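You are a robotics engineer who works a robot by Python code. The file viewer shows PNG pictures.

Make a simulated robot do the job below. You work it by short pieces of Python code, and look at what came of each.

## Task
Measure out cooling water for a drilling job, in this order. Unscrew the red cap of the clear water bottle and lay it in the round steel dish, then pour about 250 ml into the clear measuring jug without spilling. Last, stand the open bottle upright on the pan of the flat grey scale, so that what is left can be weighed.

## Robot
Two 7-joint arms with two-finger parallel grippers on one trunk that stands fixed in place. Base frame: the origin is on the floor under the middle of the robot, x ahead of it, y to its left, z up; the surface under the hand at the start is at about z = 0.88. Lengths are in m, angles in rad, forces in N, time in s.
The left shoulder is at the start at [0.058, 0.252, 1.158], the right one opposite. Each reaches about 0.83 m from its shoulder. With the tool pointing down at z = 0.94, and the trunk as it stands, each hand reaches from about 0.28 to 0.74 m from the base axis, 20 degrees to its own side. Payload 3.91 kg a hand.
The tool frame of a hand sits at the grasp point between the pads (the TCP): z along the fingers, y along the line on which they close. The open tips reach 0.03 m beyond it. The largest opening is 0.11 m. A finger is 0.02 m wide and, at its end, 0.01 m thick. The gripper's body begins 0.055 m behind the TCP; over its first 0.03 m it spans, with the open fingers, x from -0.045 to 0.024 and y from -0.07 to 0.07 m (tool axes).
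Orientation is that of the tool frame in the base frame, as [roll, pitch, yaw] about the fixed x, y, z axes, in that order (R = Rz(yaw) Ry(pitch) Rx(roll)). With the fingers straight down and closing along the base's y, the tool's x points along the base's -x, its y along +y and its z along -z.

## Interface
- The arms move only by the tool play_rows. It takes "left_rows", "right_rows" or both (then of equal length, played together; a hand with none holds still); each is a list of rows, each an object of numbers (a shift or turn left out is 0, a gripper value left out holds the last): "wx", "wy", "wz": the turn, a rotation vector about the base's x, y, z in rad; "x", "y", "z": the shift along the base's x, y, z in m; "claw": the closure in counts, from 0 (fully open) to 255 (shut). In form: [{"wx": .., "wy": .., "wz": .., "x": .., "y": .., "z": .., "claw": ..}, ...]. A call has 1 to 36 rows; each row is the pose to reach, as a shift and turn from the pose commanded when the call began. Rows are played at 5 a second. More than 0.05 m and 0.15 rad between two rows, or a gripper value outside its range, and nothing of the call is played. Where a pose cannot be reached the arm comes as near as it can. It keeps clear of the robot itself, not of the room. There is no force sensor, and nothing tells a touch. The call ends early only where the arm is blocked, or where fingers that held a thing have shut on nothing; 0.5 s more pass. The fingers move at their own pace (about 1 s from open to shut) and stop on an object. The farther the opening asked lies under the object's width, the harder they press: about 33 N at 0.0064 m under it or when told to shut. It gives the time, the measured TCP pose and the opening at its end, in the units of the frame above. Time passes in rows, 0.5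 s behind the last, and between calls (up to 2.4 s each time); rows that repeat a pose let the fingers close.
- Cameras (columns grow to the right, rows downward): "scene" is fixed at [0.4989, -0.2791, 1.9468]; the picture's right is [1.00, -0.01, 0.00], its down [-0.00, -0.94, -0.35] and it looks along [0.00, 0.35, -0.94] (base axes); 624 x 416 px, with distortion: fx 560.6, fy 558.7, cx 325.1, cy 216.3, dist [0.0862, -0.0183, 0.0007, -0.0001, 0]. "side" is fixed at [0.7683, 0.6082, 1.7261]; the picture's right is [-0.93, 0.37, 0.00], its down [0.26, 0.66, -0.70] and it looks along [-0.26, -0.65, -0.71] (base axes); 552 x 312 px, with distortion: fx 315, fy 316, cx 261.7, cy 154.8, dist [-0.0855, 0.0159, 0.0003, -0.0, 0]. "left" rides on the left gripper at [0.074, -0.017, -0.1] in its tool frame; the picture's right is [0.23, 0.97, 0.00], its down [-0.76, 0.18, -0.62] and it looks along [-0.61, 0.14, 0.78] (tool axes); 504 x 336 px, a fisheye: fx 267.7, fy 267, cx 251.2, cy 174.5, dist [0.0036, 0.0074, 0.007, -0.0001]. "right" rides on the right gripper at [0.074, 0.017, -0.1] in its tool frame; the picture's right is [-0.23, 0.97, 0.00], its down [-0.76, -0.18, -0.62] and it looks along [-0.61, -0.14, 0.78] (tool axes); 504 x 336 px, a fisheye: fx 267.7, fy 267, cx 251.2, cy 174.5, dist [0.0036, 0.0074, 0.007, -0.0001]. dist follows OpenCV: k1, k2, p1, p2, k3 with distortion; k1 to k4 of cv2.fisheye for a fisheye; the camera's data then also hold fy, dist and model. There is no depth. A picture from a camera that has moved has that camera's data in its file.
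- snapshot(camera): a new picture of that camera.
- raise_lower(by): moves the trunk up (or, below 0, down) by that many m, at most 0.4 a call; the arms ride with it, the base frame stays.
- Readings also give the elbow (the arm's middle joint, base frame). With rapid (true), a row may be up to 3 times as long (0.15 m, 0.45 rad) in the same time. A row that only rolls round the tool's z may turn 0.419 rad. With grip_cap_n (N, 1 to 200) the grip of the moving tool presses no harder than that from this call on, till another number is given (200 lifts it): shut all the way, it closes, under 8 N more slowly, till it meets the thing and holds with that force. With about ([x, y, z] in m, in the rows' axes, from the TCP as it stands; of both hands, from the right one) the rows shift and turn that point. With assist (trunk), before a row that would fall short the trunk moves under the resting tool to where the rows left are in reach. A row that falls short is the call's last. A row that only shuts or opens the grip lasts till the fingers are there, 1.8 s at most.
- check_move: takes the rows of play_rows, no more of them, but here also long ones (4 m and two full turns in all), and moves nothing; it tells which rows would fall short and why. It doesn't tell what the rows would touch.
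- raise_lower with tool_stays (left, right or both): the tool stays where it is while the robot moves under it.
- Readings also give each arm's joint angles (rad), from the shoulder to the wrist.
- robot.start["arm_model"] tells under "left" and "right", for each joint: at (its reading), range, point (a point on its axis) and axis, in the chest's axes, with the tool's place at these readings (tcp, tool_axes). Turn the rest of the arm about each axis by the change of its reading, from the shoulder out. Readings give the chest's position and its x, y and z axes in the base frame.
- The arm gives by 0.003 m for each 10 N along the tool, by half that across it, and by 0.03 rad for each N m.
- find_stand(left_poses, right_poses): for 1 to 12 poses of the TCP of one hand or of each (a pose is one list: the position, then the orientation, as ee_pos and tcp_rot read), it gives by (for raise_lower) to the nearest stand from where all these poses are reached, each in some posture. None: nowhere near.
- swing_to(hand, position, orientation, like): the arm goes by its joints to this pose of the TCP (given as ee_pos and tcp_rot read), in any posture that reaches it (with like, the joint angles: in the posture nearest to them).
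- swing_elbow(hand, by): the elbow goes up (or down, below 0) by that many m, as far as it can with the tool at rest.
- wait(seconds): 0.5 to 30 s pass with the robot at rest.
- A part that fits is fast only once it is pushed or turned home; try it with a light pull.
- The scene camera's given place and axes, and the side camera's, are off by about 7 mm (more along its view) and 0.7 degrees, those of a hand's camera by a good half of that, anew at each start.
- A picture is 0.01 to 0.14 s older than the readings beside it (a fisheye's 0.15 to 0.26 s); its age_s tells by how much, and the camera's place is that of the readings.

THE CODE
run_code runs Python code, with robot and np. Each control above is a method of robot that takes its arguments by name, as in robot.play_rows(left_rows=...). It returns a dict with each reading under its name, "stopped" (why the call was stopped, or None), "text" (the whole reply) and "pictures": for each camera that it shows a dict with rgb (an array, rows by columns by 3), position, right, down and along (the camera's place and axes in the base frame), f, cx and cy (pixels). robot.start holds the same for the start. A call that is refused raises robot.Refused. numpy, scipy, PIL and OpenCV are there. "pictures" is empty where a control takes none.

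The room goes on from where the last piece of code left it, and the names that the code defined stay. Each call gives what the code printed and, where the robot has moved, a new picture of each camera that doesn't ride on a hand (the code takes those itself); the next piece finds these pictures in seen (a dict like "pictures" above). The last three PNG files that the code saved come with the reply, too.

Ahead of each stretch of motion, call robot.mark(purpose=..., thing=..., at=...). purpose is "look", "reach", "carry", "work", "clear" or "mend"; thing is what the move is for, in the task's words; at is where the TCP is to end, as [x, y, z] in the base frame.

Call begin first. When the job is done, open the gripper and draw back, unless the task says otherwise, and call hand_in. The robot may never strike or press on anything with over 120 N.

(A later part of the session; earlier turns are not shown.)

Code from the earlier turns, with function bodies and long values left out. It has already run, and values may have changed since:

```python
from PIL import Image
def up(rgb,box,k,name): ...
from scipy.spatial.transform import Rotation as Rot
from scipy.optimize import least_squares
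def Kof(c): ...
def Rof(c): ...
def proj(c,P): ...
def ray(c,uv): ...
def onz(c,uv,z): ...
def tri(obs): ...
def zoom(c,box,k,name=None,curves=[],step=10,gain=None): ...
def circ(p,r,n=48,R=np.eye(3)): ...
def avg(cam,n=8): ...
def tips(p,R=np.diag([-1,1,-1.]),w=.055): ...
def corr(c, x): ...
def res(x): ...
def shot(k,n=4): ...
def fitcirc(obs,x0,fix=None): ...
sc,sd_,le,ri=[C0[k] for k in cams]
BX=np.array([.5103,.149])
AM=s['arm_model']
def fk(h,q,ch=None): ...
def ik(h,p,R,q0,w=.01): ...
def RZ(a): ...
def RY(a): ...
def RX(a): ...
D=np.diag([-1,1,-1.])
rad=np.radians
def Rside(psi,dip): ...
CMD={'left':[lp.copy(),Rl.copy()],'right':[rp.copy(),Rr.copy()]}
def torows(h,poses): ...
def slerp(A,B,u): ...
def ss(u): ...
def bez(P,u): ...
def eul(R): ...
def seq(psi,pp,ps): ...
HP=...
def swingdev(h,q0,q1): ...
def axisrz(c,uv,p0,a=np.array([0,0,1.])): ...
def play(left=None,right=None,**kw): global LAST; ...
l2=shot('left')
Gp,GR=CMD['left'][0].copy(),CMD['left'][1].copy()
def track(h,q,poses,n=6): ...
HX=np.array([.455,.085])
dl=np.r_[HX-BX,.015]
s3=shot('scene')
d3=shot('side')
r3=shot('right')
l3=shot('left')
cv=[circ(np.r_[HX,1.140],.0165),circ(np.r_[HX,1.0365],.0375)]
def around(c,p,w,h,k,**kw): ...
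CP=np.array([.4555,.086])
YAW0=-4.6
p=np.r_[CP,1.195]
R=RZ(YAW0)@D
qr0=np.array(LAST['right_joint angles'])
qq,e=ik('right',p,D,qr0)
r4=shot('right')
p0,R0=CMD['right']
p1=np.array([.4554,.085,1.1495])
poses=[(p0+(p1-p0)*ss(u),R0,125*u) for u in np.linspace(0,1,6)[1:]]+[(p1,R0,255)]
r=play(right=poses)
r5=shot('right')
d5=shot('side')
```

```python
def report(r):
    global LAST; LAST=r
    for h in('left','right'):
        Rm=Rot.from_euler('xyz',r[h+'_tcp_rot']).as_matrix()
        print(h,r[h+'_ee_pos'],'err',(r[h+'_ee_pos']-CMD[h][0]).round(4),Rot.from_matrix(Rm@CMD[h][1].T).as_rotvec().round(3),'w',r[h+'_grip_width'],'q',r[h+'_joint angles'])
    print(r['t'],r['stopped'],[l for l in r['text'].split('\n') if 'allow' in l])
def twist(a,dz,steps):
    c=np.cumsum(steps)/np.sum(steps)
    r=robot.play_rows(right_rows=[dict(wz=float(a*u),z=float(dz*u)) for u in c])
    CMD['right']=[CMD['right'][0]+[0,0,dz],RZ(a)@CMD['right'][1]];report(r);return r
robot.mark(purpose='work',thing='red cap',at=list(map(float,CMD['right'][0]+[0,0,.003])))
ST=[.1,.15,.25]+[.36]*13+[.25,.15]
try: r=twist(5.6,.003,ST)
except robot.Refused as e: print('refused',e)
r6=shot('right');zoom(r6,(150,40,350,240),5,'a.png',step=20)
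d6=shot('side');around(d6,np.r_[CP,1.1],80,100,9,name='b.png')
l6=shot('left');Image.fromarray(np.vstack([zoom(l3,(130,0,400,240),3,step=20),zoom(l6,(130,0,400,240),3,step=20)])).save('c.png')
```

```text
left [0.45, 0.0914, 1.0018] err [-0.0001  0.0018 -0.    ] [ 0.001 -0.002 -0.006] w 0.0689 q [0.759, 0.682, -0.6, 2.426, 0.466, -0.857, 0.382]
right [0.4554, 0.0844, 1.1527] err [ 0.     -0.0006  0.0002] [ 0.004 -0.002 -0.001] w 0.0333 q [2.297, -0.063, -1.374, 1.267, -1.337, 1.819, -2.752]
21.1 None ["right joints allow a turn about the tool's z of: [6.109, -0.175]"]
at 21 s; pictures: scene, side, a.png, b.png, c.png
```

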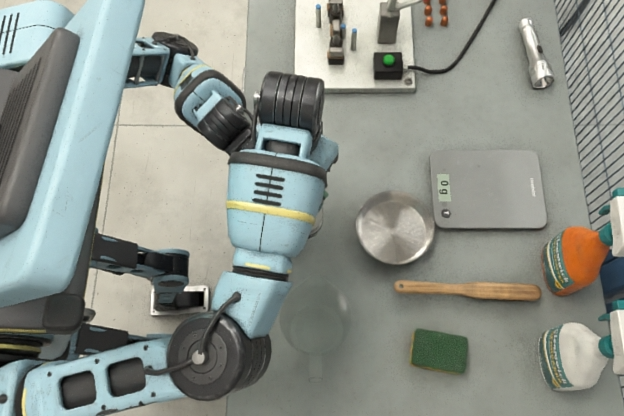

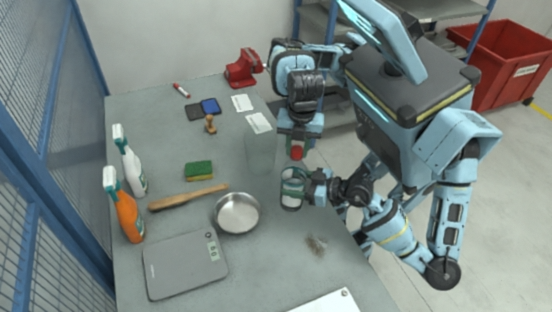

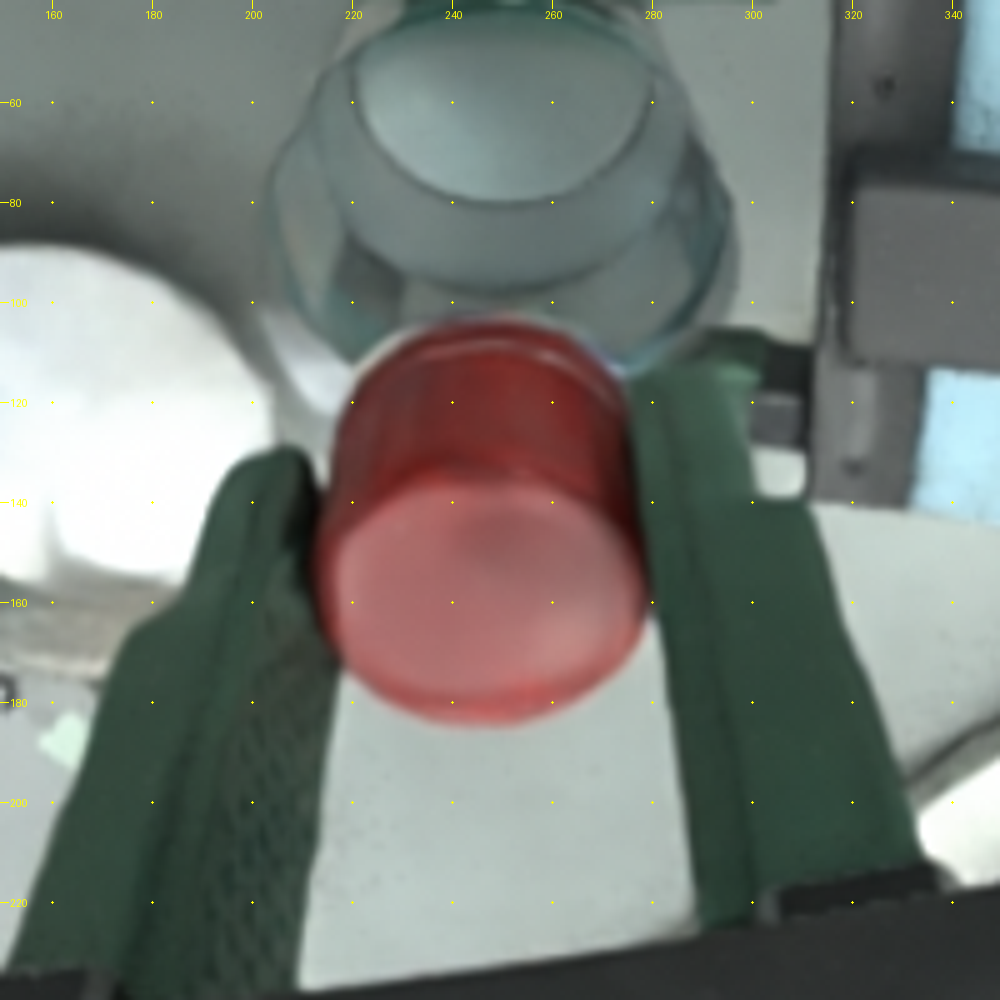

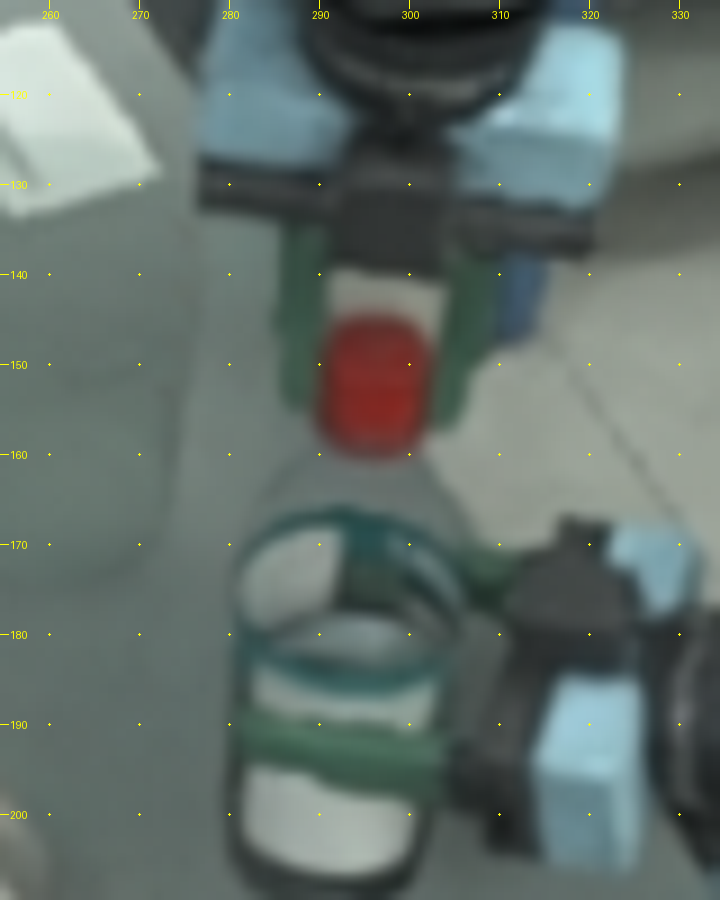

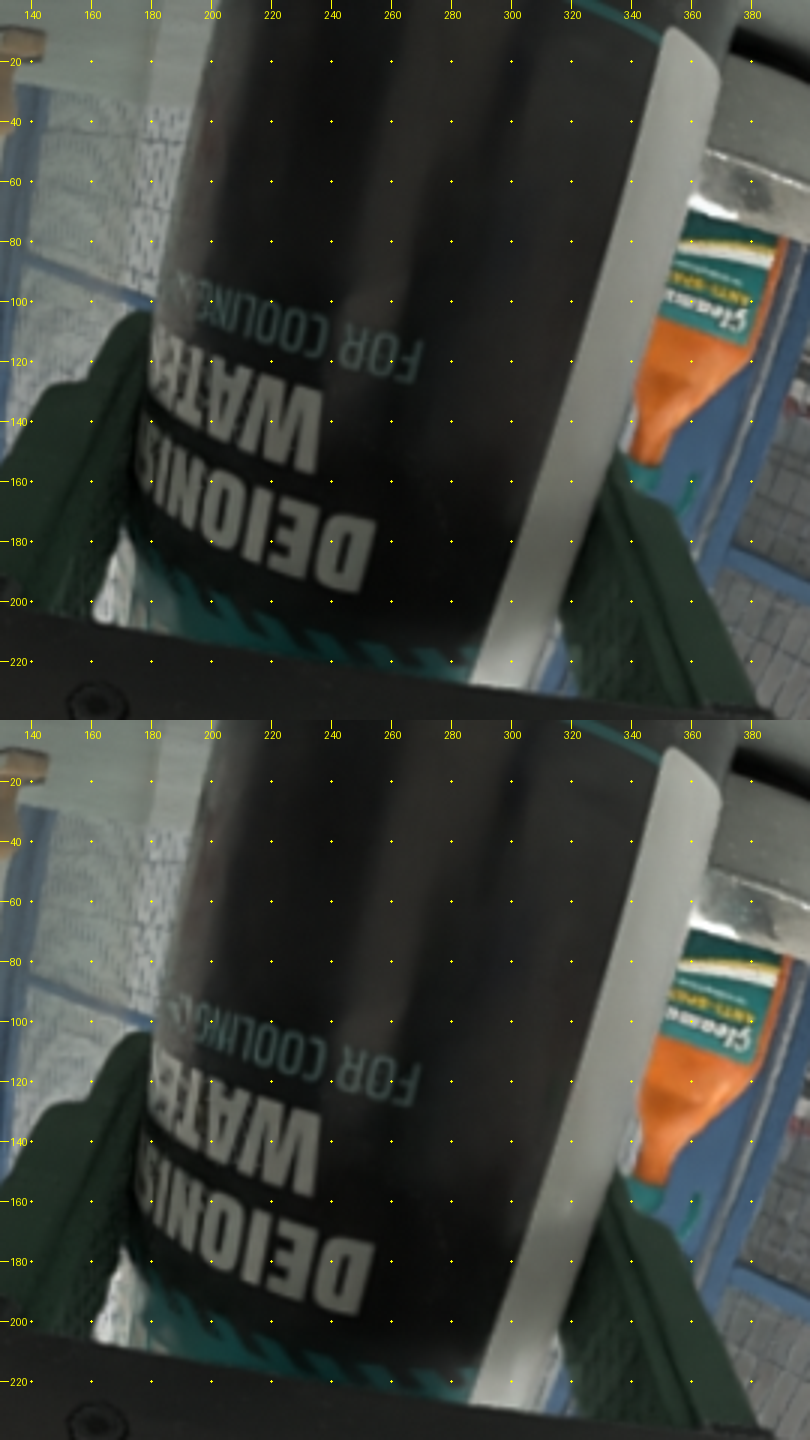

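```python
p0,R0=CMD['right']
robot.mark(purpose='work',thing='red cap',at=list(map(float,p0+[0,0,.0045])))
r=play(right=[(p0+[0,0,.002],R0),(p0+[0,0,.0045],R0)])
r7=shot('right');Image.fromarray(np.hstack([zoom(r6,(190,60,310,200),5,step=20),zoom(r7,(190,60,310,200),5,step=20)])).save('a.png')
```

```text
left [0.4499, 0.0912, 1.002] err [-0.0002  0.0016  0.0002] [ 0.001 -0.005 -0.008] w 0.0689 q [0.759, 0.682, -0.602, 2.428, 0.463, -0.855, 0.38] el [0.1668, 0.4493, 0.9099]
right [0.4566, 0.0849, 1.1566] err [ 0.0012 -0.0001 -0.0004] [ 0.003  0.001 -0.003] w 0.0333 q [2.304, -0.066, -1.37, 1.255, -1.332, 1.826, -2.756] el [0.3724, -0.197, 1.2633]
t 21.8 stopped None
at 22 s; pictures: scene, side, a.png
```

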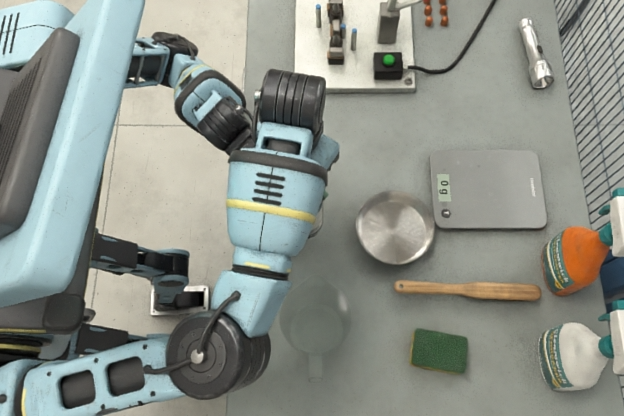

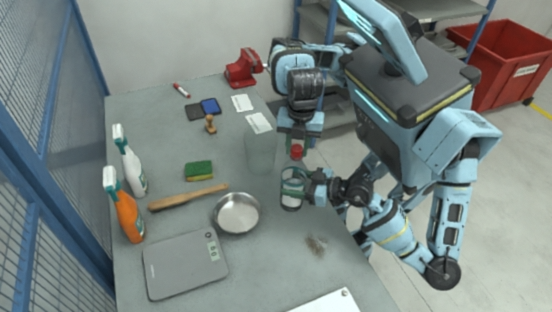

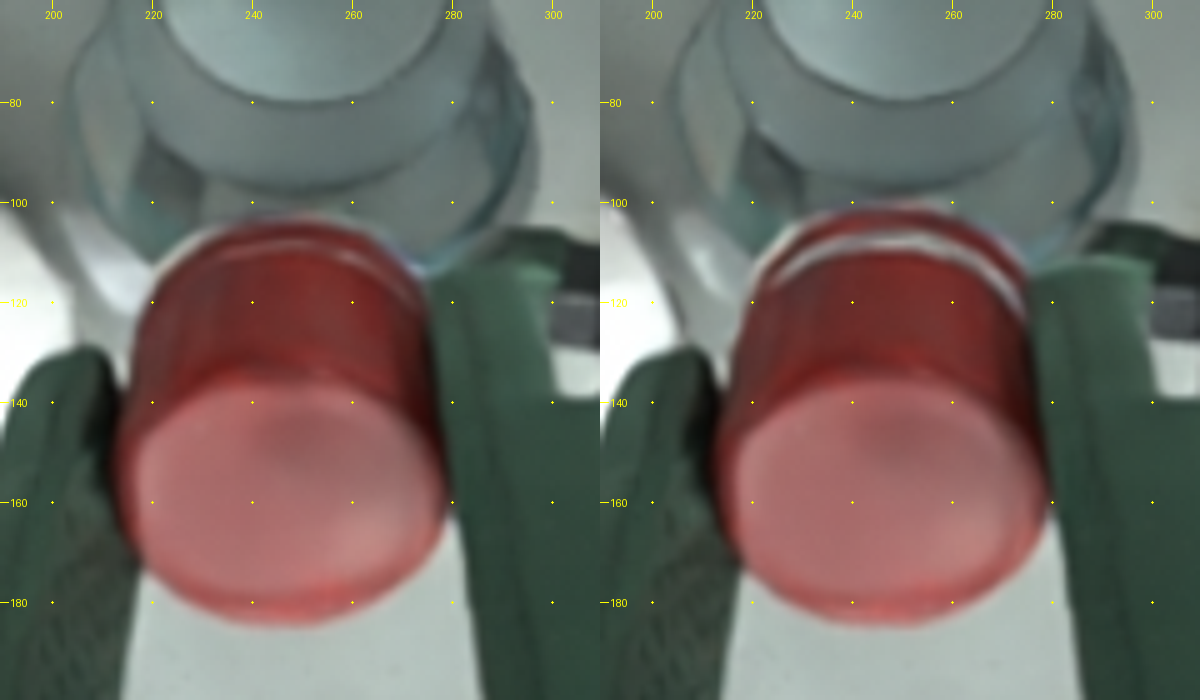

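```python
from scipy.interpolate import PchipInterpolator, CubicSpline
def spl(W,n):
    W=np.array(W,float);t=np.r_[0,np.cumsum(np.linalg.norm(np.diff(W[:,:3],axis=0),axis=1))];t/=t[-1]
    f=PchipInterpolator(t,W);return f(ss(np.linspace(0,1,n+1)[1:]))
p0,R0=CMD['right']
W=spl([np.r_[p0,1.0],np.r_[p0+[0,0,.02],1.0],[.48,.07,1.187,.97],[.55,.025,1.165,.8],[.588,.018,1.09,.62],[.606,.04,1.0,.5],[.612,.051,.95,.45],[.612,.051,.915,.45]],18)
capposes=[(w[:3],RZ(w[3])@D) for w in W]
print(robot.check_move(right_rows=torows('right',capposes))['text'])
qd=track('right',np.array(LAST['right_joint angles']),capposes,2)
DC=np.array([.6295,.068])
cv=[circ(np.r_[DC,.9185],.0757),circ(np.r_[DC,.884],.0635),np.r_[DC,.884][None]]
Image.fromarray(np.vstack([np.hstack([around(c,np.r_[DC,.9],110,110,6,curves=cv) for c in(sc,r4)]),np.hstack([around(c,np.r_[DC,.9],110,110,6,curves=cv) for c in(sd_,r7)])])).save('a.png')
```

```text
every row is in reach
[ 2.31 -0.07 -1.37  1.24 -1.33  1.84 -2.76] 0.0 [ 0.371 -0.199  1.264]
[ 2.33 -0.08 -1.35  1.22 -1.32  1.85 -2.77] 0.0 [ 0.368 -0.196  1.27 ]
[ 2.35 -0.08 -1.35  1.19 -1.31  1.87 -2.79] 0.0 [ 0.366 -0.195  1.275]
[ 2.35 -0.07 -1.36  1.12 -1.33  1.88 -2.84] 0.0 [ 0.366 -0.199  1.276]
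[ 2.34 -0.05 -1.37  1.07 -1.34  1.88 -2.88] 0.0 [ 0.368 -0.204  1.274]
[ 2.33 -0.04 -1.39  1.02 -1.37  1.88 -2.9 ] 0.0 [ 0.371 -0.211  1.269]
[ 2.31 -0.03 -1.42  0.95 -1.39  1.86 -2.91] 0.0 [ 0.373 -0.211  1.263]
[ 2.28 -0.04 -1.45  0.89 -1.42  1.83 -2.9 ] 0.0 [ 0.376 -0.207  1.251]
[ 2.23 -0.05 -1.48  0.87 -1.45  1.78 -2.86] 0.0 [ 0.381 -0.206  1.234]
[ 2.18 -0.05 -1.5   0.85 -1.48  1.73 -2.82] 0.0 [ 0.384 -0.204  1.217]
[ 2.13 -0.08 -1.53  0.81 -1.5   1.68 -2.8 ] 0.0 [ 0.385 -0.194  1.201]
[ 2.09 -0.13 -1.55  0.75 -1.52  1.64 -2.79] 0.0 [ 0.384 -0.18   1.185]
[ 2.04 -0.17 -1.57  0.68 -1.54  1.6  -2.78] 0.0 [ 0.382 -0.167  1.171]
[ 2.   -0.21 -1.59  0.6  -1.56  1.56 -2.79] 0.0 [ 0.378 -0.153  1.157]
[ 1.97 -0.23 -1.6   0.57 -1.57  1.53 -2.8 ] 0.0 [ 0.376 -0.147  1.147]
[ 1.95 -0.23 -1.61  0.55 -1.58  1.51 -2.8 ] 0.0 [ 0.375 -0.145  1.138]
[ 1.93 -0.24 -1.62  0.54 -1.58  1.49 -2.81] 0.0 [ 0.374 -0.144  1.133]
[ 1.92 -0.24 -1.62  0.54 -1.59  1.49 -2.81] 0.0 [ 0.373 -0.143  1.131]
at 22 s; pictures: scene, side, a.png
```

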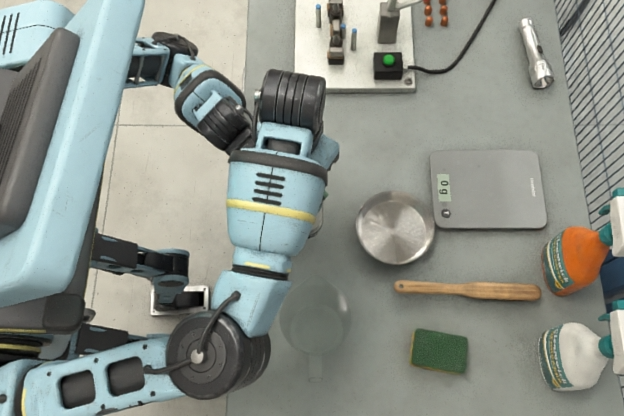

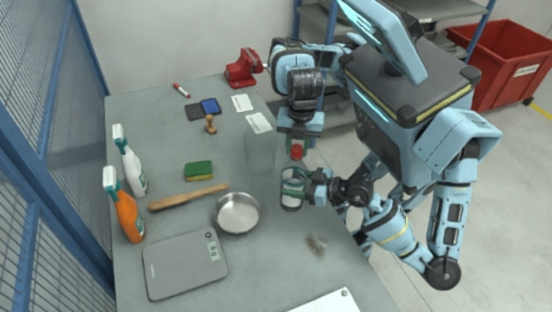

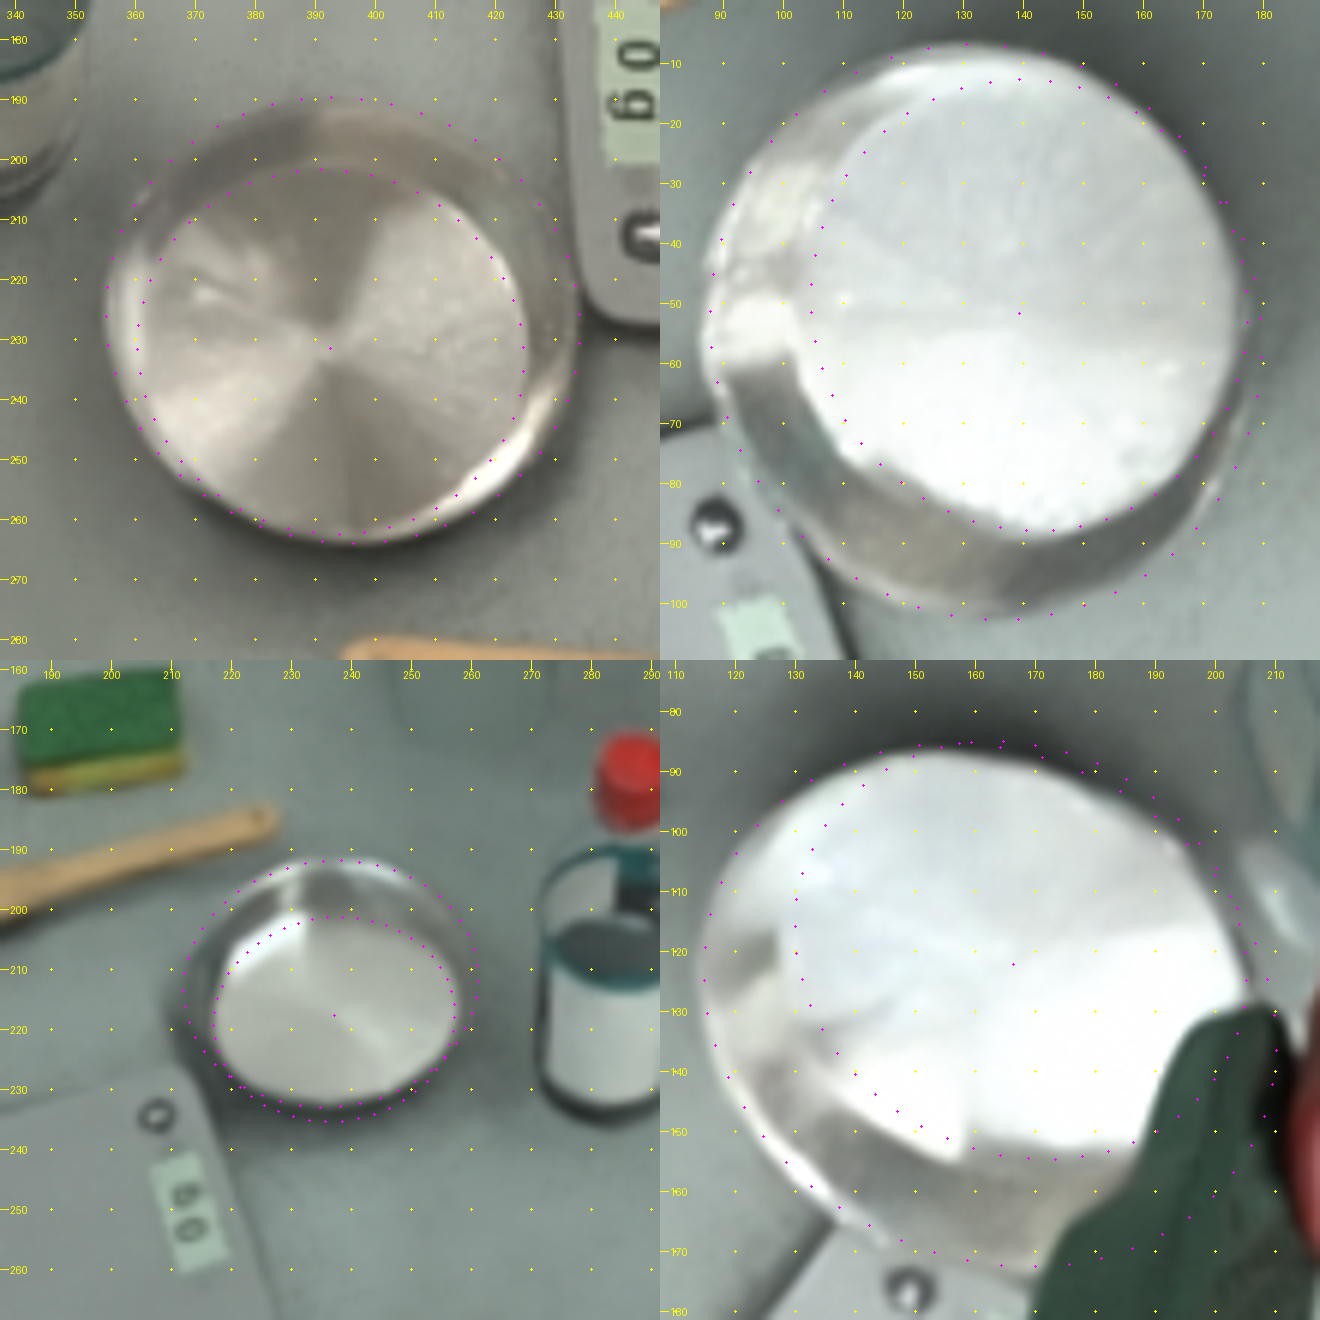

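```python
JC=np.array([.480,-.123]);JZ=1.027
JP=np.vstack([circ(np.r_[JC,JZ],.0595),[[.4815,-.052,JZ],[.479,-.23,1.02]]])
def segd(P,a,b):
    t=np.clip((P-a)@(b-a)/((b-a)@(b-a)),0,1);d=np.linalg.norm(P-a-np.outer(t,b-a),axis=1);return round(d.min(),3),round(t[d.argmin()],2)
CH=(np.array(LAST['chest position']),np.array(LAST['chest axes']).T)
pts=fk('right',qd)[2];print(pts.round(3),segd(JP,pts[4],pts[5]),segd(JP,pts[3],pts[4]))
for q3 in[-1.2,-1.4,-1.9,-2.2]:
    q=qd.copy();q[4]-=q3-q[2];q[2]=q3;q,e=ik('right',*capposes[-1],q);pts=fk('right',q)[2];print(q.round(2),pts[3].round(3),segd(JP,pts[4],pts[5]),segd(JP,pts[3],pts[4]))
s7=shot('scene',2);d7=shot('side',2);pts=fk('right',np.array(LAST['right_joint angles']))[2]
a=pts[5]-pts[4];a/=np.linalg.norm(a);b=np.cross(a,[0,0,1]);b/=np.linalg.norm(b);M=np.c_[b,np.cross(a,b),a]
cv=[circ(pts[5]-a*t,.06,R=M) for t in(.07,.14)]+[pts]
zoom(s7,(130,50,380,416),3,'a.png',curves=cv,step=50);zoom(d7,(240,0,400,180),5,'b.png',curves=cv,step=50)
```

```text
[[ 0.059 -0.182  1.159]
 [ 0.059 -0.252  1.159]
 [ 0.155 -0.228  1.151]
 [ 0.374 -0.143  1.132]
 [ 0.464 -0.096  1.124]
 [ 0.612  0.051  1.107]
 [ 0.612  0.051  1.052]] (np.float64(0.093), np.float64(0.24)) (np.float64(0.101), np.float64(0.66))
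[ 1.81 -0.26 -1.24  0.54 -1.99  1.6  -2.83] [ 0.37  -0.14   1.109] (np.float64(0.073), np.float64(0.18)) (np.float64(0.076), np.float64(0.73))
[ 1.86 -0.24 -1.42  0.54 -1.79  1.55 -2.82] [ 0.372 -0.143  1.119] (np.float64(0.082), np.float64(0.22)) (np.float64(0.087), np.float64(0.67))
[ 1.99 -0.25 -1.87  0.54 -1.32  1.41 -2.82] [ 0.374 -0.141  1.146] (np.float64(0.103), np.float64(0.3)) (np.float64(0.114), np.float64(1.0))
[ 2.06 -0.29 -2.14  0.54 -1.03  1.34 -2.85] [ 0.371 -0.134  1.161] (np.float64(0.114), np.float64(0.34)) (np.float64(0.128), np.float64(1.0))
at 22 s; pictures: a.png, b.png
```

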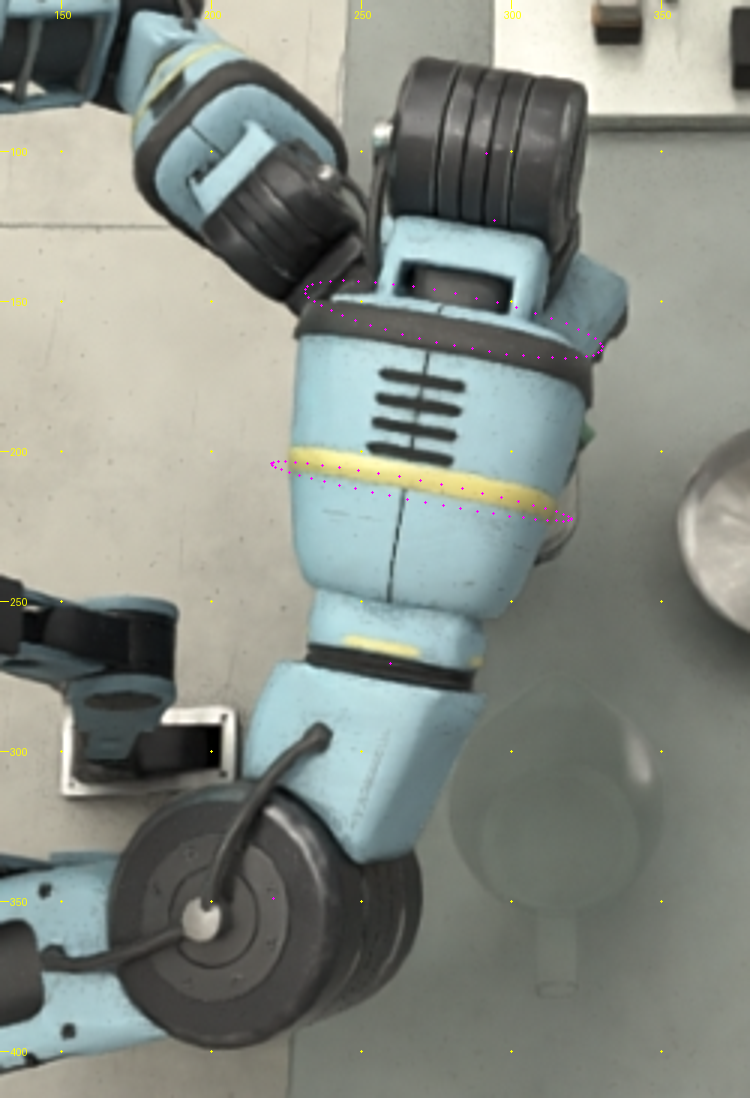

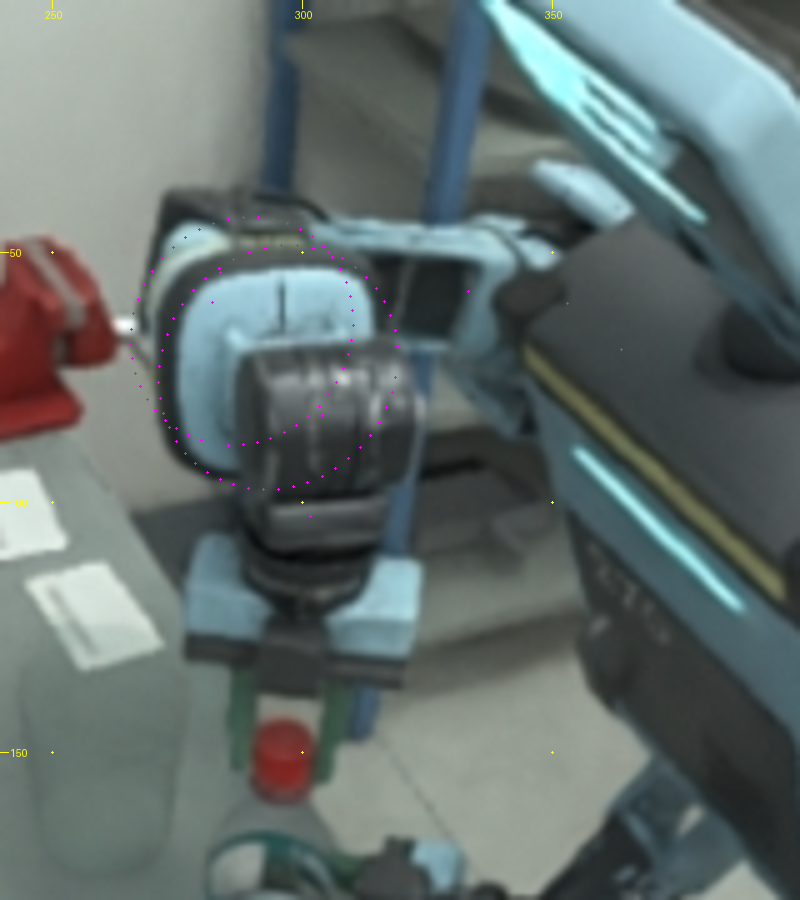

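```python
W=spl([np.r_[p0,1.0],np.r_[p0+[0,0,.02],1.0],[.48,.07,1.187,.9],[.55,.025,1.165,.65],[.588,.018,1.09,.5],[.606,.04,1.0,.45],[.612,.051,.95,.45],[.612,.051,.9155,.45]],18)
capposes=[(w[:3],RZ(w[3])@D) for w in W]
robot.mark(purpose='carry',thing='red cap',at=[.612,.051,.9155])
r=play(right=capposes)
r8=shot('right');zoom(r8,(100,20,400,240),4,'a.png',step=20)
d8=shot('side');zoom(d8,(200,120,340,250),8,'b.png')
s8=shot('scene',8);around(s8,np.r_[CP,1.08],80,90,12,name='c.png')
```

```text
left [0.4493, 0.0905, 1.0028] err [-0.0008  0.0009  0.001 ] [0.002 0.002 0.002] w 0.0689 q [0.757, 0.677, -0.6, 2.429, 0.459, -0.867, 0.387] el [0.1692, 0.449, 0.9127]
right [0.6129, 0.0504, 0.9229] err [ 0.0009 -0.0006  0.0074] [ 0.002 -0.003  0.001] w 0.0333 q [1.951, -0.241, -1.67, 0.536, -1.522, 1.48, -2.812] el [0.3737, -0.1464, 1.1423]
t 25.8 stopped None
at 26 s; pictures: scene, side, a.png, b.png, c.png
```

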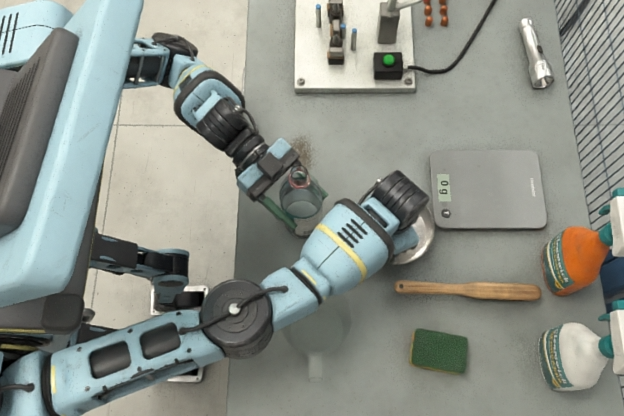

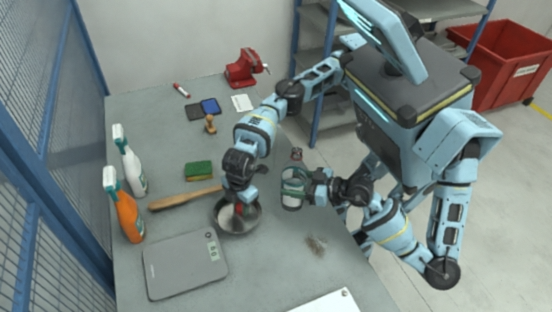

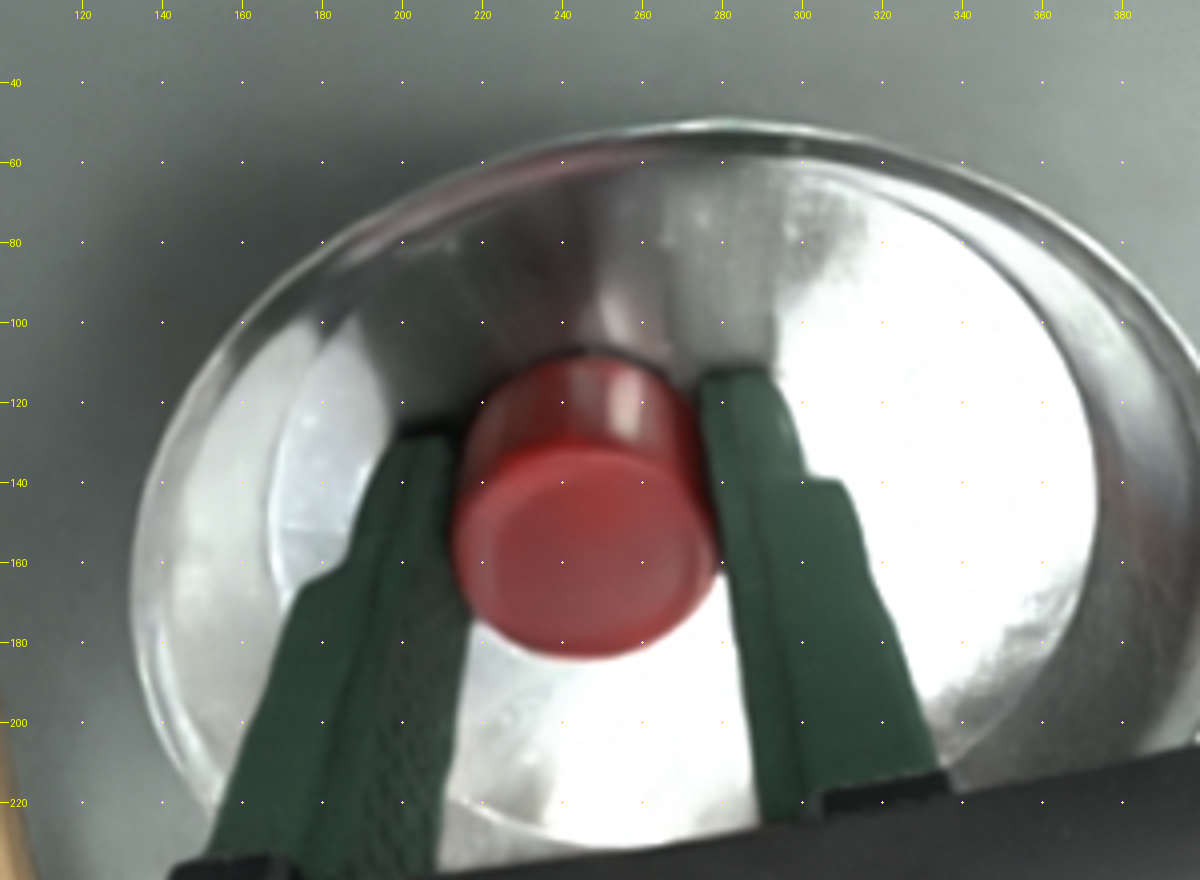

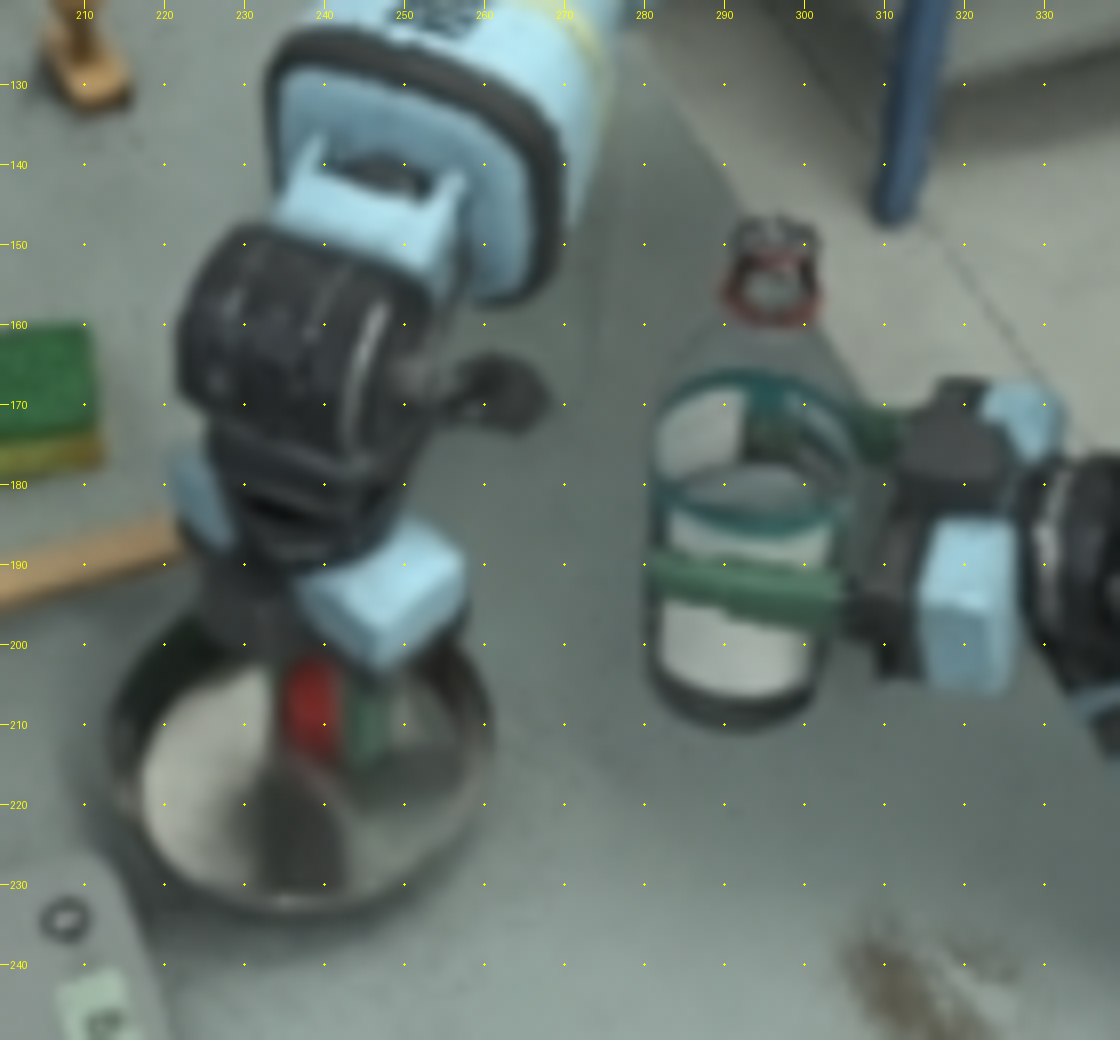

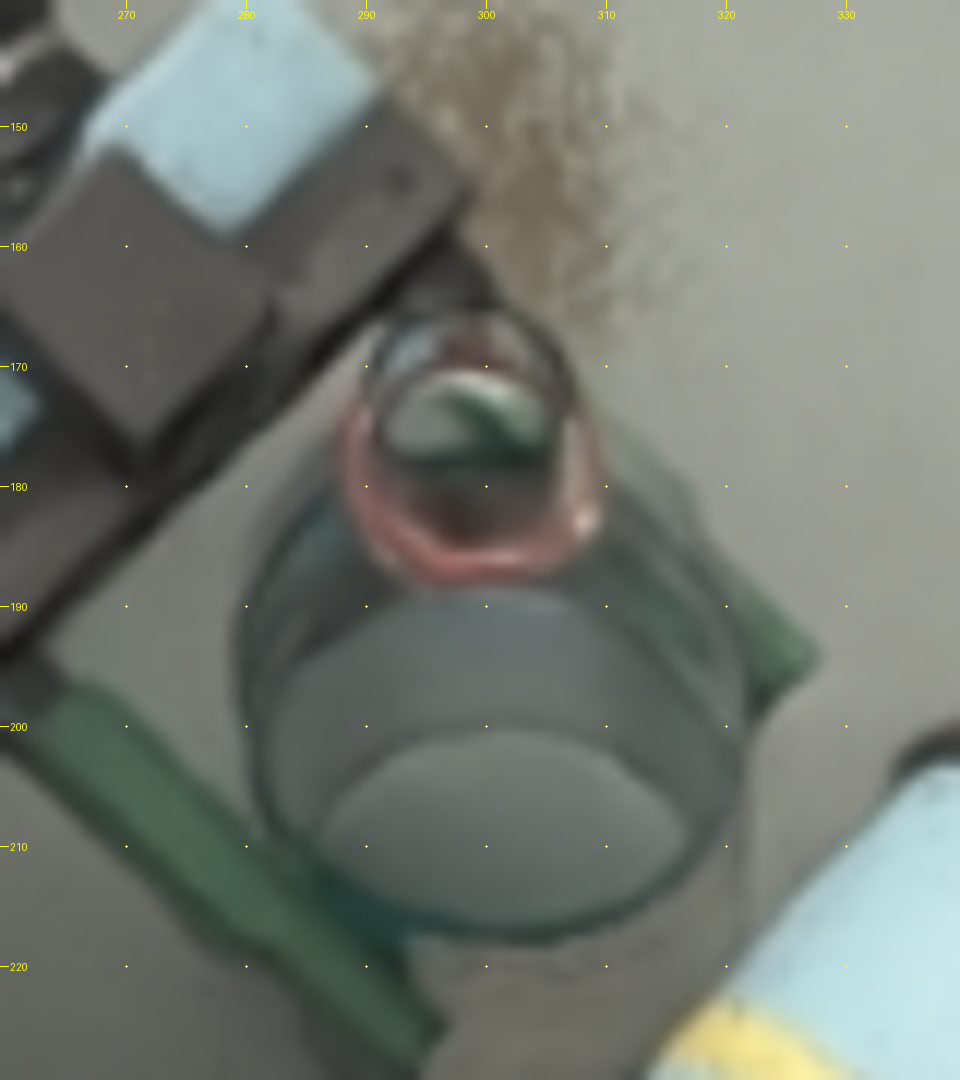

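```python
CH=(np.array(LAST['chest position']),np.array(LAST['chest axes']).T)
va=rad(57);Rv=Rside(va+rad(7),rad(30));cam=np.r_[JC-.31*np.array([np.cos(va),np.sin(va)]),1.01]
pv=cam-Rv@np.array([.074,.017,-.1]);print(pv)
p0,R0=CMD['right'];pa=np.array([.612,.051,.924])
W=spl([np.r_[pa,0],[.611,.05,.955,0],[.605,.035,1.01,.02],[.58,-.03,1.10,.15],[.52,-.15,1.135,.45],[.44,-.27,1.11,.8],np.r_[pv,1]],22)
ret=[(w[:3],slerp(R0,Rv,w[3])) for w in W]
print(robot.check_move(right_rows=torows('right',ret))['text'])
q=np.array(LAST['right_joint angles'])
HPr=HP*[1,-1,1]
for P in ret:
    q=track('right',q,[P],2);pts=fk('right',q)[2];H=P[0]+HPr@P[1].T
    print('    ',segd(JP,pts[4],pts[5])[0],segd(JP,pts[3],pts[4])[0],np.linalg.norm(H[:,None]-JP,axis=2).min().round(3))
def steps(P): return max(np.linalg.norm(a[0]-b[0]) for a,b in zip(P[:-1],P[1:])),max(Rot.from_matrix(a[1]@b[1].T).magnitude() for a,b in zip(P[:-1],P[1:]))
print(steps(ret))
```

```text
[ 0.38062519 -0.27934696  1.02408588]
right hand would fall short: row 15, 16, 17, 18, 19, 20, 21, 22 (row 15: joint 7 at its end (1 is at the shoulder); short by 0.033 m and 0.087 rad; another posture of the arm reaches the last pose; with assist the robot looks for a place from which the rows are in reach)
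[ 1.96 -0.24 -1.67  0.54 -1.52  1.49 -2.81] 0.0 [ 0.373 -0.144  1.141]
     0.104 0.11 0.086
[ 1.97 -0.23 -1.66  0.56 -1.51  1.5  -2.8 ] 0.0 [ 0.375 -0.146  1.147]
     0.112 0.117 0.086
[ 2.   -0.22 -1.65  0.58 -1.5   1.53 -2.79] 0.0 [ 0.376 -0.15   1.156]
     0.124 0.127 0.089
[ 2.04 -0.19 -1.64  0.64 -1.49  1.55 -2.77] 0.0 [ 0.379 -0.159  1.168]
     0.141 0.141 0.094
[ 2.08 -0.13 -1.62  0.74 -1.48  1.57 -2.73] 0.0 [ 0.383 -0.178  1.182]
     0.161 0.157 0.101
[ 2.12 -0.06 -1.59  0.85 -1.46  1.59 -2.7 ] 0.0 [ 0.386 -0.202  1.197]
     0.183 0.175 0.107
[ 2.17  0.03 -1.57  0.99 -1.45  1.6  -2.67] 0.0 [ 0.387 -0.233  1.214]
     0.201 0.197 0.097
[ 2.2   0.15 -1.53  1.14 -1.44  1.6  -2.65] 0.0 [ 0.384 -0.271  1.227]
     0.22 0.219 0.086
[ 2.22  0.27 -1.5   1.31 -1.44  1.57 -2.65] 0.0 [ 0.378 -0.313  1.232]
     0.236 0.236 0.079
[ 2.23  0.43 -1.46  1.49 -1.44  1.53 -2.66] 0.0 [ 0.364 -0.363  1.231]
     0.249 0.25 0.076
[ 2.21  0.6  -1.41  1.67 -1.44  1.47 -2.7 ] 0.0 [ 0.342 -0.415  1.224]
     0.261 0.27 0.076
[ 2.19  0.77 -1.36  1.83 -1.43  1.4  -2.76] 0.0 [ 0.312 -0.462  1.212]
     0.271 0.295 0.082
[ 2.14  0.94 -1.32  1.95 -1.41  1.31 -2.87] 0.0 [ 0.273 -0.505  1.195]
     0.276 0.326 0.088
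[ 1.72  1.04 -0.83  2.05 -1.47  1.41 -2.99] 0.0026 [ 0.245 -0.527  1.126]
     0.278 0.331 0.076
[ 1.3   0.9  -0.27  2.18 -1.57  1.64 -2.99] 0.0807 [ 0.24  -0.507  1.043]
     0.28 0.31 0.081
[ 1.15  0.81 -0.04  2.27 -1.57  1.73 -2.99] 0.141 [ 0.233 -0.492  1.005]
     0.285 0.307 0.084
[ 1.07  0.68  0.13  2.35 -1.57  1.85 -2.99] 0.1846 [ 0.235 -0.464  0.97 ]
     0.281 0.293 0.075
[ 1.02  0.53  0.27  2.42 -1.56  2.   -2.99] 0.2317 [ 0.241 -0.426  0.939]
     0.271 0.276 0.065
[ 0.96  0.5   0.33  2.48 -1.53  2.   -2.99] 0.2771 [ 0.228 -0.419  0.924]
     0.277 0.283 0.057
[ 0.93  0.48  0.36  2.5  -1.51  2.   -2.99] 0.3149 [ 0.221 -0.415  0.916]
     0.28 0.287 0.055
[ 0.92  0.47  0.37  2.5  -1.5   2.   -2.99] 0.3414 [ 0.218 -0.413  0.913]
     0.281 0.289 0.056
[ 0.91  0.47  0.38  2.5  -1.49  2.   -2.99] 0.3511 [ 0.217 -0.413  0.912]
     0.281 0.289 0.057
(np.float64(0.04481775478074779), 0.11687776432366256)
at 26 s; pictures: scene, side
```

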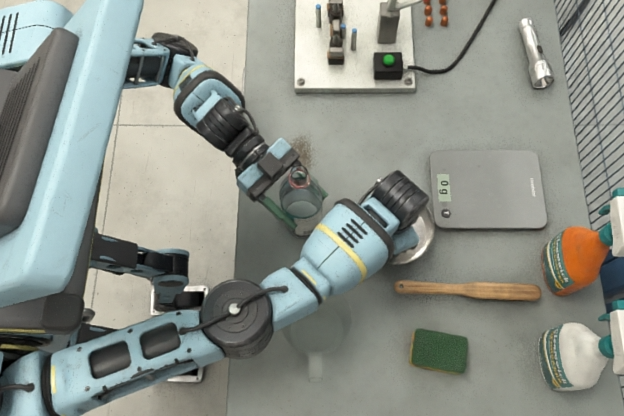

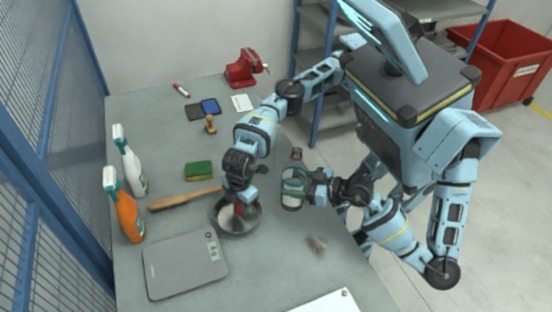

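```python
import io,contextlib
def quiet(f,*a):
    with contextlib.redirect_stdout(io.StringIO()): return f(*a)
Rm=Rot.from_euler('xyz',LAST['right_tcp_rot']).as_matrix()
dv=Rm.T@ray(r8,(250,100));print(dv)
def viewpose(va,dist,z,roll):
    cam=np.r_[JC-dist*np.array([np.cos(va),np.sin(va)]),z];t=np.r_[JC,.975]-cam;t/=np.linalg.norm(t)
    R=Rot.align_vectors([t,[0,0,-1]],[dv,[1,0,0]],weights=[1e6,1])[0].as_matrix()
    R=Rot.from_rotvec(t*roll).as_matrix()@R
    return cam-R@np.array([.074,.017,-.1]),R
def retpath(pv,Rv,n=20):
    W=spl([np.r_[pa,0],[.611,.05,.955,0],[.605,.035,1.01,.02],[.58,-.03,1.10,.15],[.52,-.15,1.14,.45],[.44,-.26,1.13,.8],np.r_[pv,1]],n)
    return [(w[:3],slerp(R0,Rv,w[3])) for w in W]
for va in[45,55]:
  for roll in[30,60,90]:
    pv,Rv=viewpose(rad(va),.32,1.05,rad(roll));ret=retpath(pv,Rv)
    q=np.array(LAST['right_joint angles']);Q=[]
    for P in ret: q=quiet(track,'right',q,[P],1);Q.append(q)
    Q=np.array(Q);pts=fk('right',q)[2]
    print(va,roll,pv.round(3),Rv[:,2].round(2),q.round(2),'minq7',Q[:,6].min().round(2),'el',pts[3].round(2),'wr',pts[5].round(2),'clear',min(np.linalg.norm((P[0]+HPr@P[1].T)[:,None]-JP,axis=2).min() for P in ret).round(3),np.round(steps(ret),3))
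    print(robot.check_move(right_rows=torows('right',ret))['text'][:150])
```

```text
[-0.37404658 -0.09321769  0.92271318]
45 30 [ 0.356 -0.277  1.045] [ 0.4   0.78 -0.48] [ 2.96  1.92 -2.42  2.47 -1.24  0.88 -2.99] minq7 -2.99 el [ 0.02 -0.57  1.07] wr [ 0.27 -0.41  1.14] clear 0.068 [0.048 0.124]
every row is in reach
45 60 [ 0.36  -0.285  1.031] [ 0.36  0.88 -0.31] [ 2.96  2.   -2.55  2.3  -0.9   0.87 -2.99] minq7 -2.99 el [ 0.01 -0.56  1.04] wr [ 0.29 -0.45  1.09] clear 0.055 [0.049 0.157]
every row is in reach
45 90 [ 0.358 -0.288  1.016] [ 0.39  0.91 -0.11] [ 2.75  1.96 -2.56  2.25 -0.5   0.74 -2.99] minq7 -2.99 el [-0.01 -0.57  1.06] wr [ 0.28 -0.46  1.04] clear 0.048 [0.051 0.212]
every row is in reach
55 30 [ 0.385 -0.296  1.045] [ 0.26  0.84 -0.48] [ 0.75  0.41  0.51  2.21 -1.45  2.   -2.99] minq7 -2.99 el [ 0.18 -0.4   0.88] wr [ 0.33 -0.45  1.14] clear 0.069 [0.046 0.122]
right hand would fall short: row 20 (row 20: joint 6, 7 at its end (1 is at the shoulder); short by 0.007 m and 0.017 rad; another posture of the arm 
55 60 [ 0.39  -0.304  1.031] [ 0.2   0.93 -0.31] [ 0.32  1.01  0.29  2.07 -0.94  1.25 -2.99] minq7 -2.99 el [ 0.07 -0.54  0.99] wr [ 0.35 -0.48  1.09] clear 0.052 [0.047 0.148]
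every row is in reach
55 90 [ 0.389 -0.307  1.016] [ 0.22  0.97 -0.11] [ 0.09  1.19  0.23  2.01 -0.54  1.03 -2.94] minq7 -2.99 el [ 0.05 -0.56  1.04] wr [ 0.35 -0.49  1.04] clear 0.046 [0.049 0.195]
every row is in reach
at 26 s; pictures: scene, side
```

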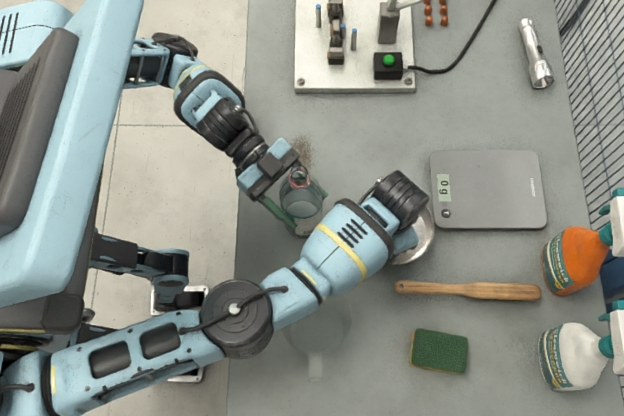

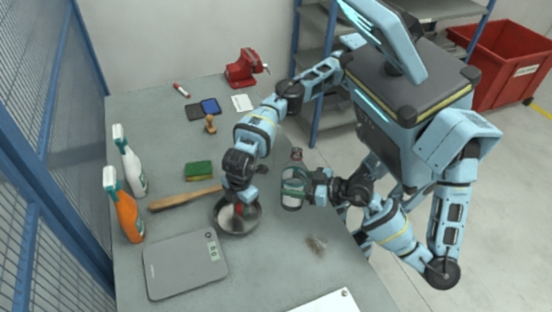

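```python
camR=Rof(r8)@Rm; camp=Rm.T@(r8['position']-np.array(LAST['right_ee_pos']))
def camat(p,R):
    c=dict(r8);c['position']=p+R@camp;c['right'],c['down'],c['along']=camR@R.T;return c
JB=np.vstack([JP,circ(np.r_[JC,.98],.056),circ(np.r_[JC,.93],.053),[[.479,-.23,z] for z in(.94,.97,1.0)]])
qm=np.array([2.2,.27,-1.5,1.31,-1.44,1.57,-2.65]);lo,hi=np.array(AM['right']['range']).T
hg=lambda x:max(x,0)
for vamax,zmax in[(55,1.05),(55,1.10),(65,1.05),(45,1.08)]:
    def f(q):
        p,R,pts=fk('right',q);c=camat(p,R);uv=proj(c,np.r_[JC,.92])[0];d=JC-c['position'][:2];H=p+HPr@R.T
        return np.r_[.1*(q-qm),hg(abs(uv[0]-250)-20)*.05,hg(abs(uv[1]-110)-40)*.05,hg(np.linalg.norm(d)-.33)*50,hg(np.arctan2(d[1],d[0])-rad(vamax))*10,hg(c['position'][2]-zmax)*50,hg(.06-np.linalg.norm(H[:,None]-JB,axis=2).min())*100,hg(.95-H[:,2].min())*100,hg(1.05-pts[3][2])*20]
    so=least_squares(f,qm+[0,.5,0,.8,0,-.3,0],bounds=(lo+.12,hi-.1));q=so.x;p,R,pts=fk('right',q);c=camat(p,R)
    R=Rot.from_matrix(R).as_matrix()
    print(vamax,zmax,q.round(2),round(so.cost,4),p.round(3),'z',R[:,2].round(2),'x',R[:,0].round(2),'cam',c['position'].round(3),proj(c,[np.r_[JC,.92],np.r_[JC,1.06]]).round(),pts[3].round(2))
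    ret=retpath(p,R);q=np.array(LAST['right_joint angles']);Q=[]
    for P in ret: q=quiet(track,'right',q,[P],1);Q.append(q)
    print('  ',q.round(2),np.array(Q)[:,6].min().round(2),np.round(steps(ret),3),min(np.linalg.norm((P[0]+HPr@P[1].T)[:,None]-JB,axis=2).min() for P in ret).round(3))
    globals()['V%d_%d'%(vamax,round(zmax*100))]=(p,R)
```

```text
55 1.05 [ 2.11  0.76 -1.54  2.11 -1.53  1.25 -2.66] 9.3447 [ 0.443 -0.103  1.029] z [ 0.15  0.33 -0.93] x [-0.61 -0.71 -0.36] cam [ 0.368 -0.177  1.099] [[176.  72.]
 [179. 251.]] [ 0.32 -0.46  1.19]
   [ 2.04  0.76 -1.46  2.11 -1.56  1.31 -2.65] -2.96 [0.061 0.079] 0.005
55 1.1 [ 2.15  0.77 -1.53  2.11 -1.46  1.28 -2.65] 5.8194 [ 0.434 -0.107  1.046] z [ 0.12  0.33 -0.93] x [-0.63 -0.7  -0.34] cam [ 0.361 -0.18   1.118] [[173.  74.]
 [177. 229.]] [ 0.31 -0.46  1.2 ]
   [ 2.07  0.77 -1.44  2.11 -1.49  1.34 -2.64] -2.95 [0.061 0.075] 0.01
65 1.05 [ 2.11  0.76 -1.54  2.11 -1.53  1.25 -2.66] 9.3447 [ 0.443 -0.103  1.029] z [ 0.15  0.33 -0.93] x [-0.61 -0.71 -0.36] cam [ 0.368 -0.177  1.099] [[176.  72.]
 [179. 251.]] [ 0.32 -0.46  1.19]
   [ 2.04  0.76 -1.46  2.11 -1.56  1.31 -2.65] -2.96 [0.061 0.079] 0.005
45 1.08 [ 2.14  0.8  -1.52  2.11 -1.44  1.28 -2.65] 7.9425 [ 0.434 -0.116  1.046] z [ 0.12  0.34 -0.93] x [-0.66 -0.68 -0.33] cam [ 0.361 -0.188  1.119] [[182.  81.]
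 [196. 232.]] [ 0.31 -0.47  1.2 ]
   [ 2.07  0.79 -1.43  2.11 -1.47  1.34 -2.64] -2.92 [0.061 0.071] 0.008
at 26 s; pictures: none, as the robot has not moved
```

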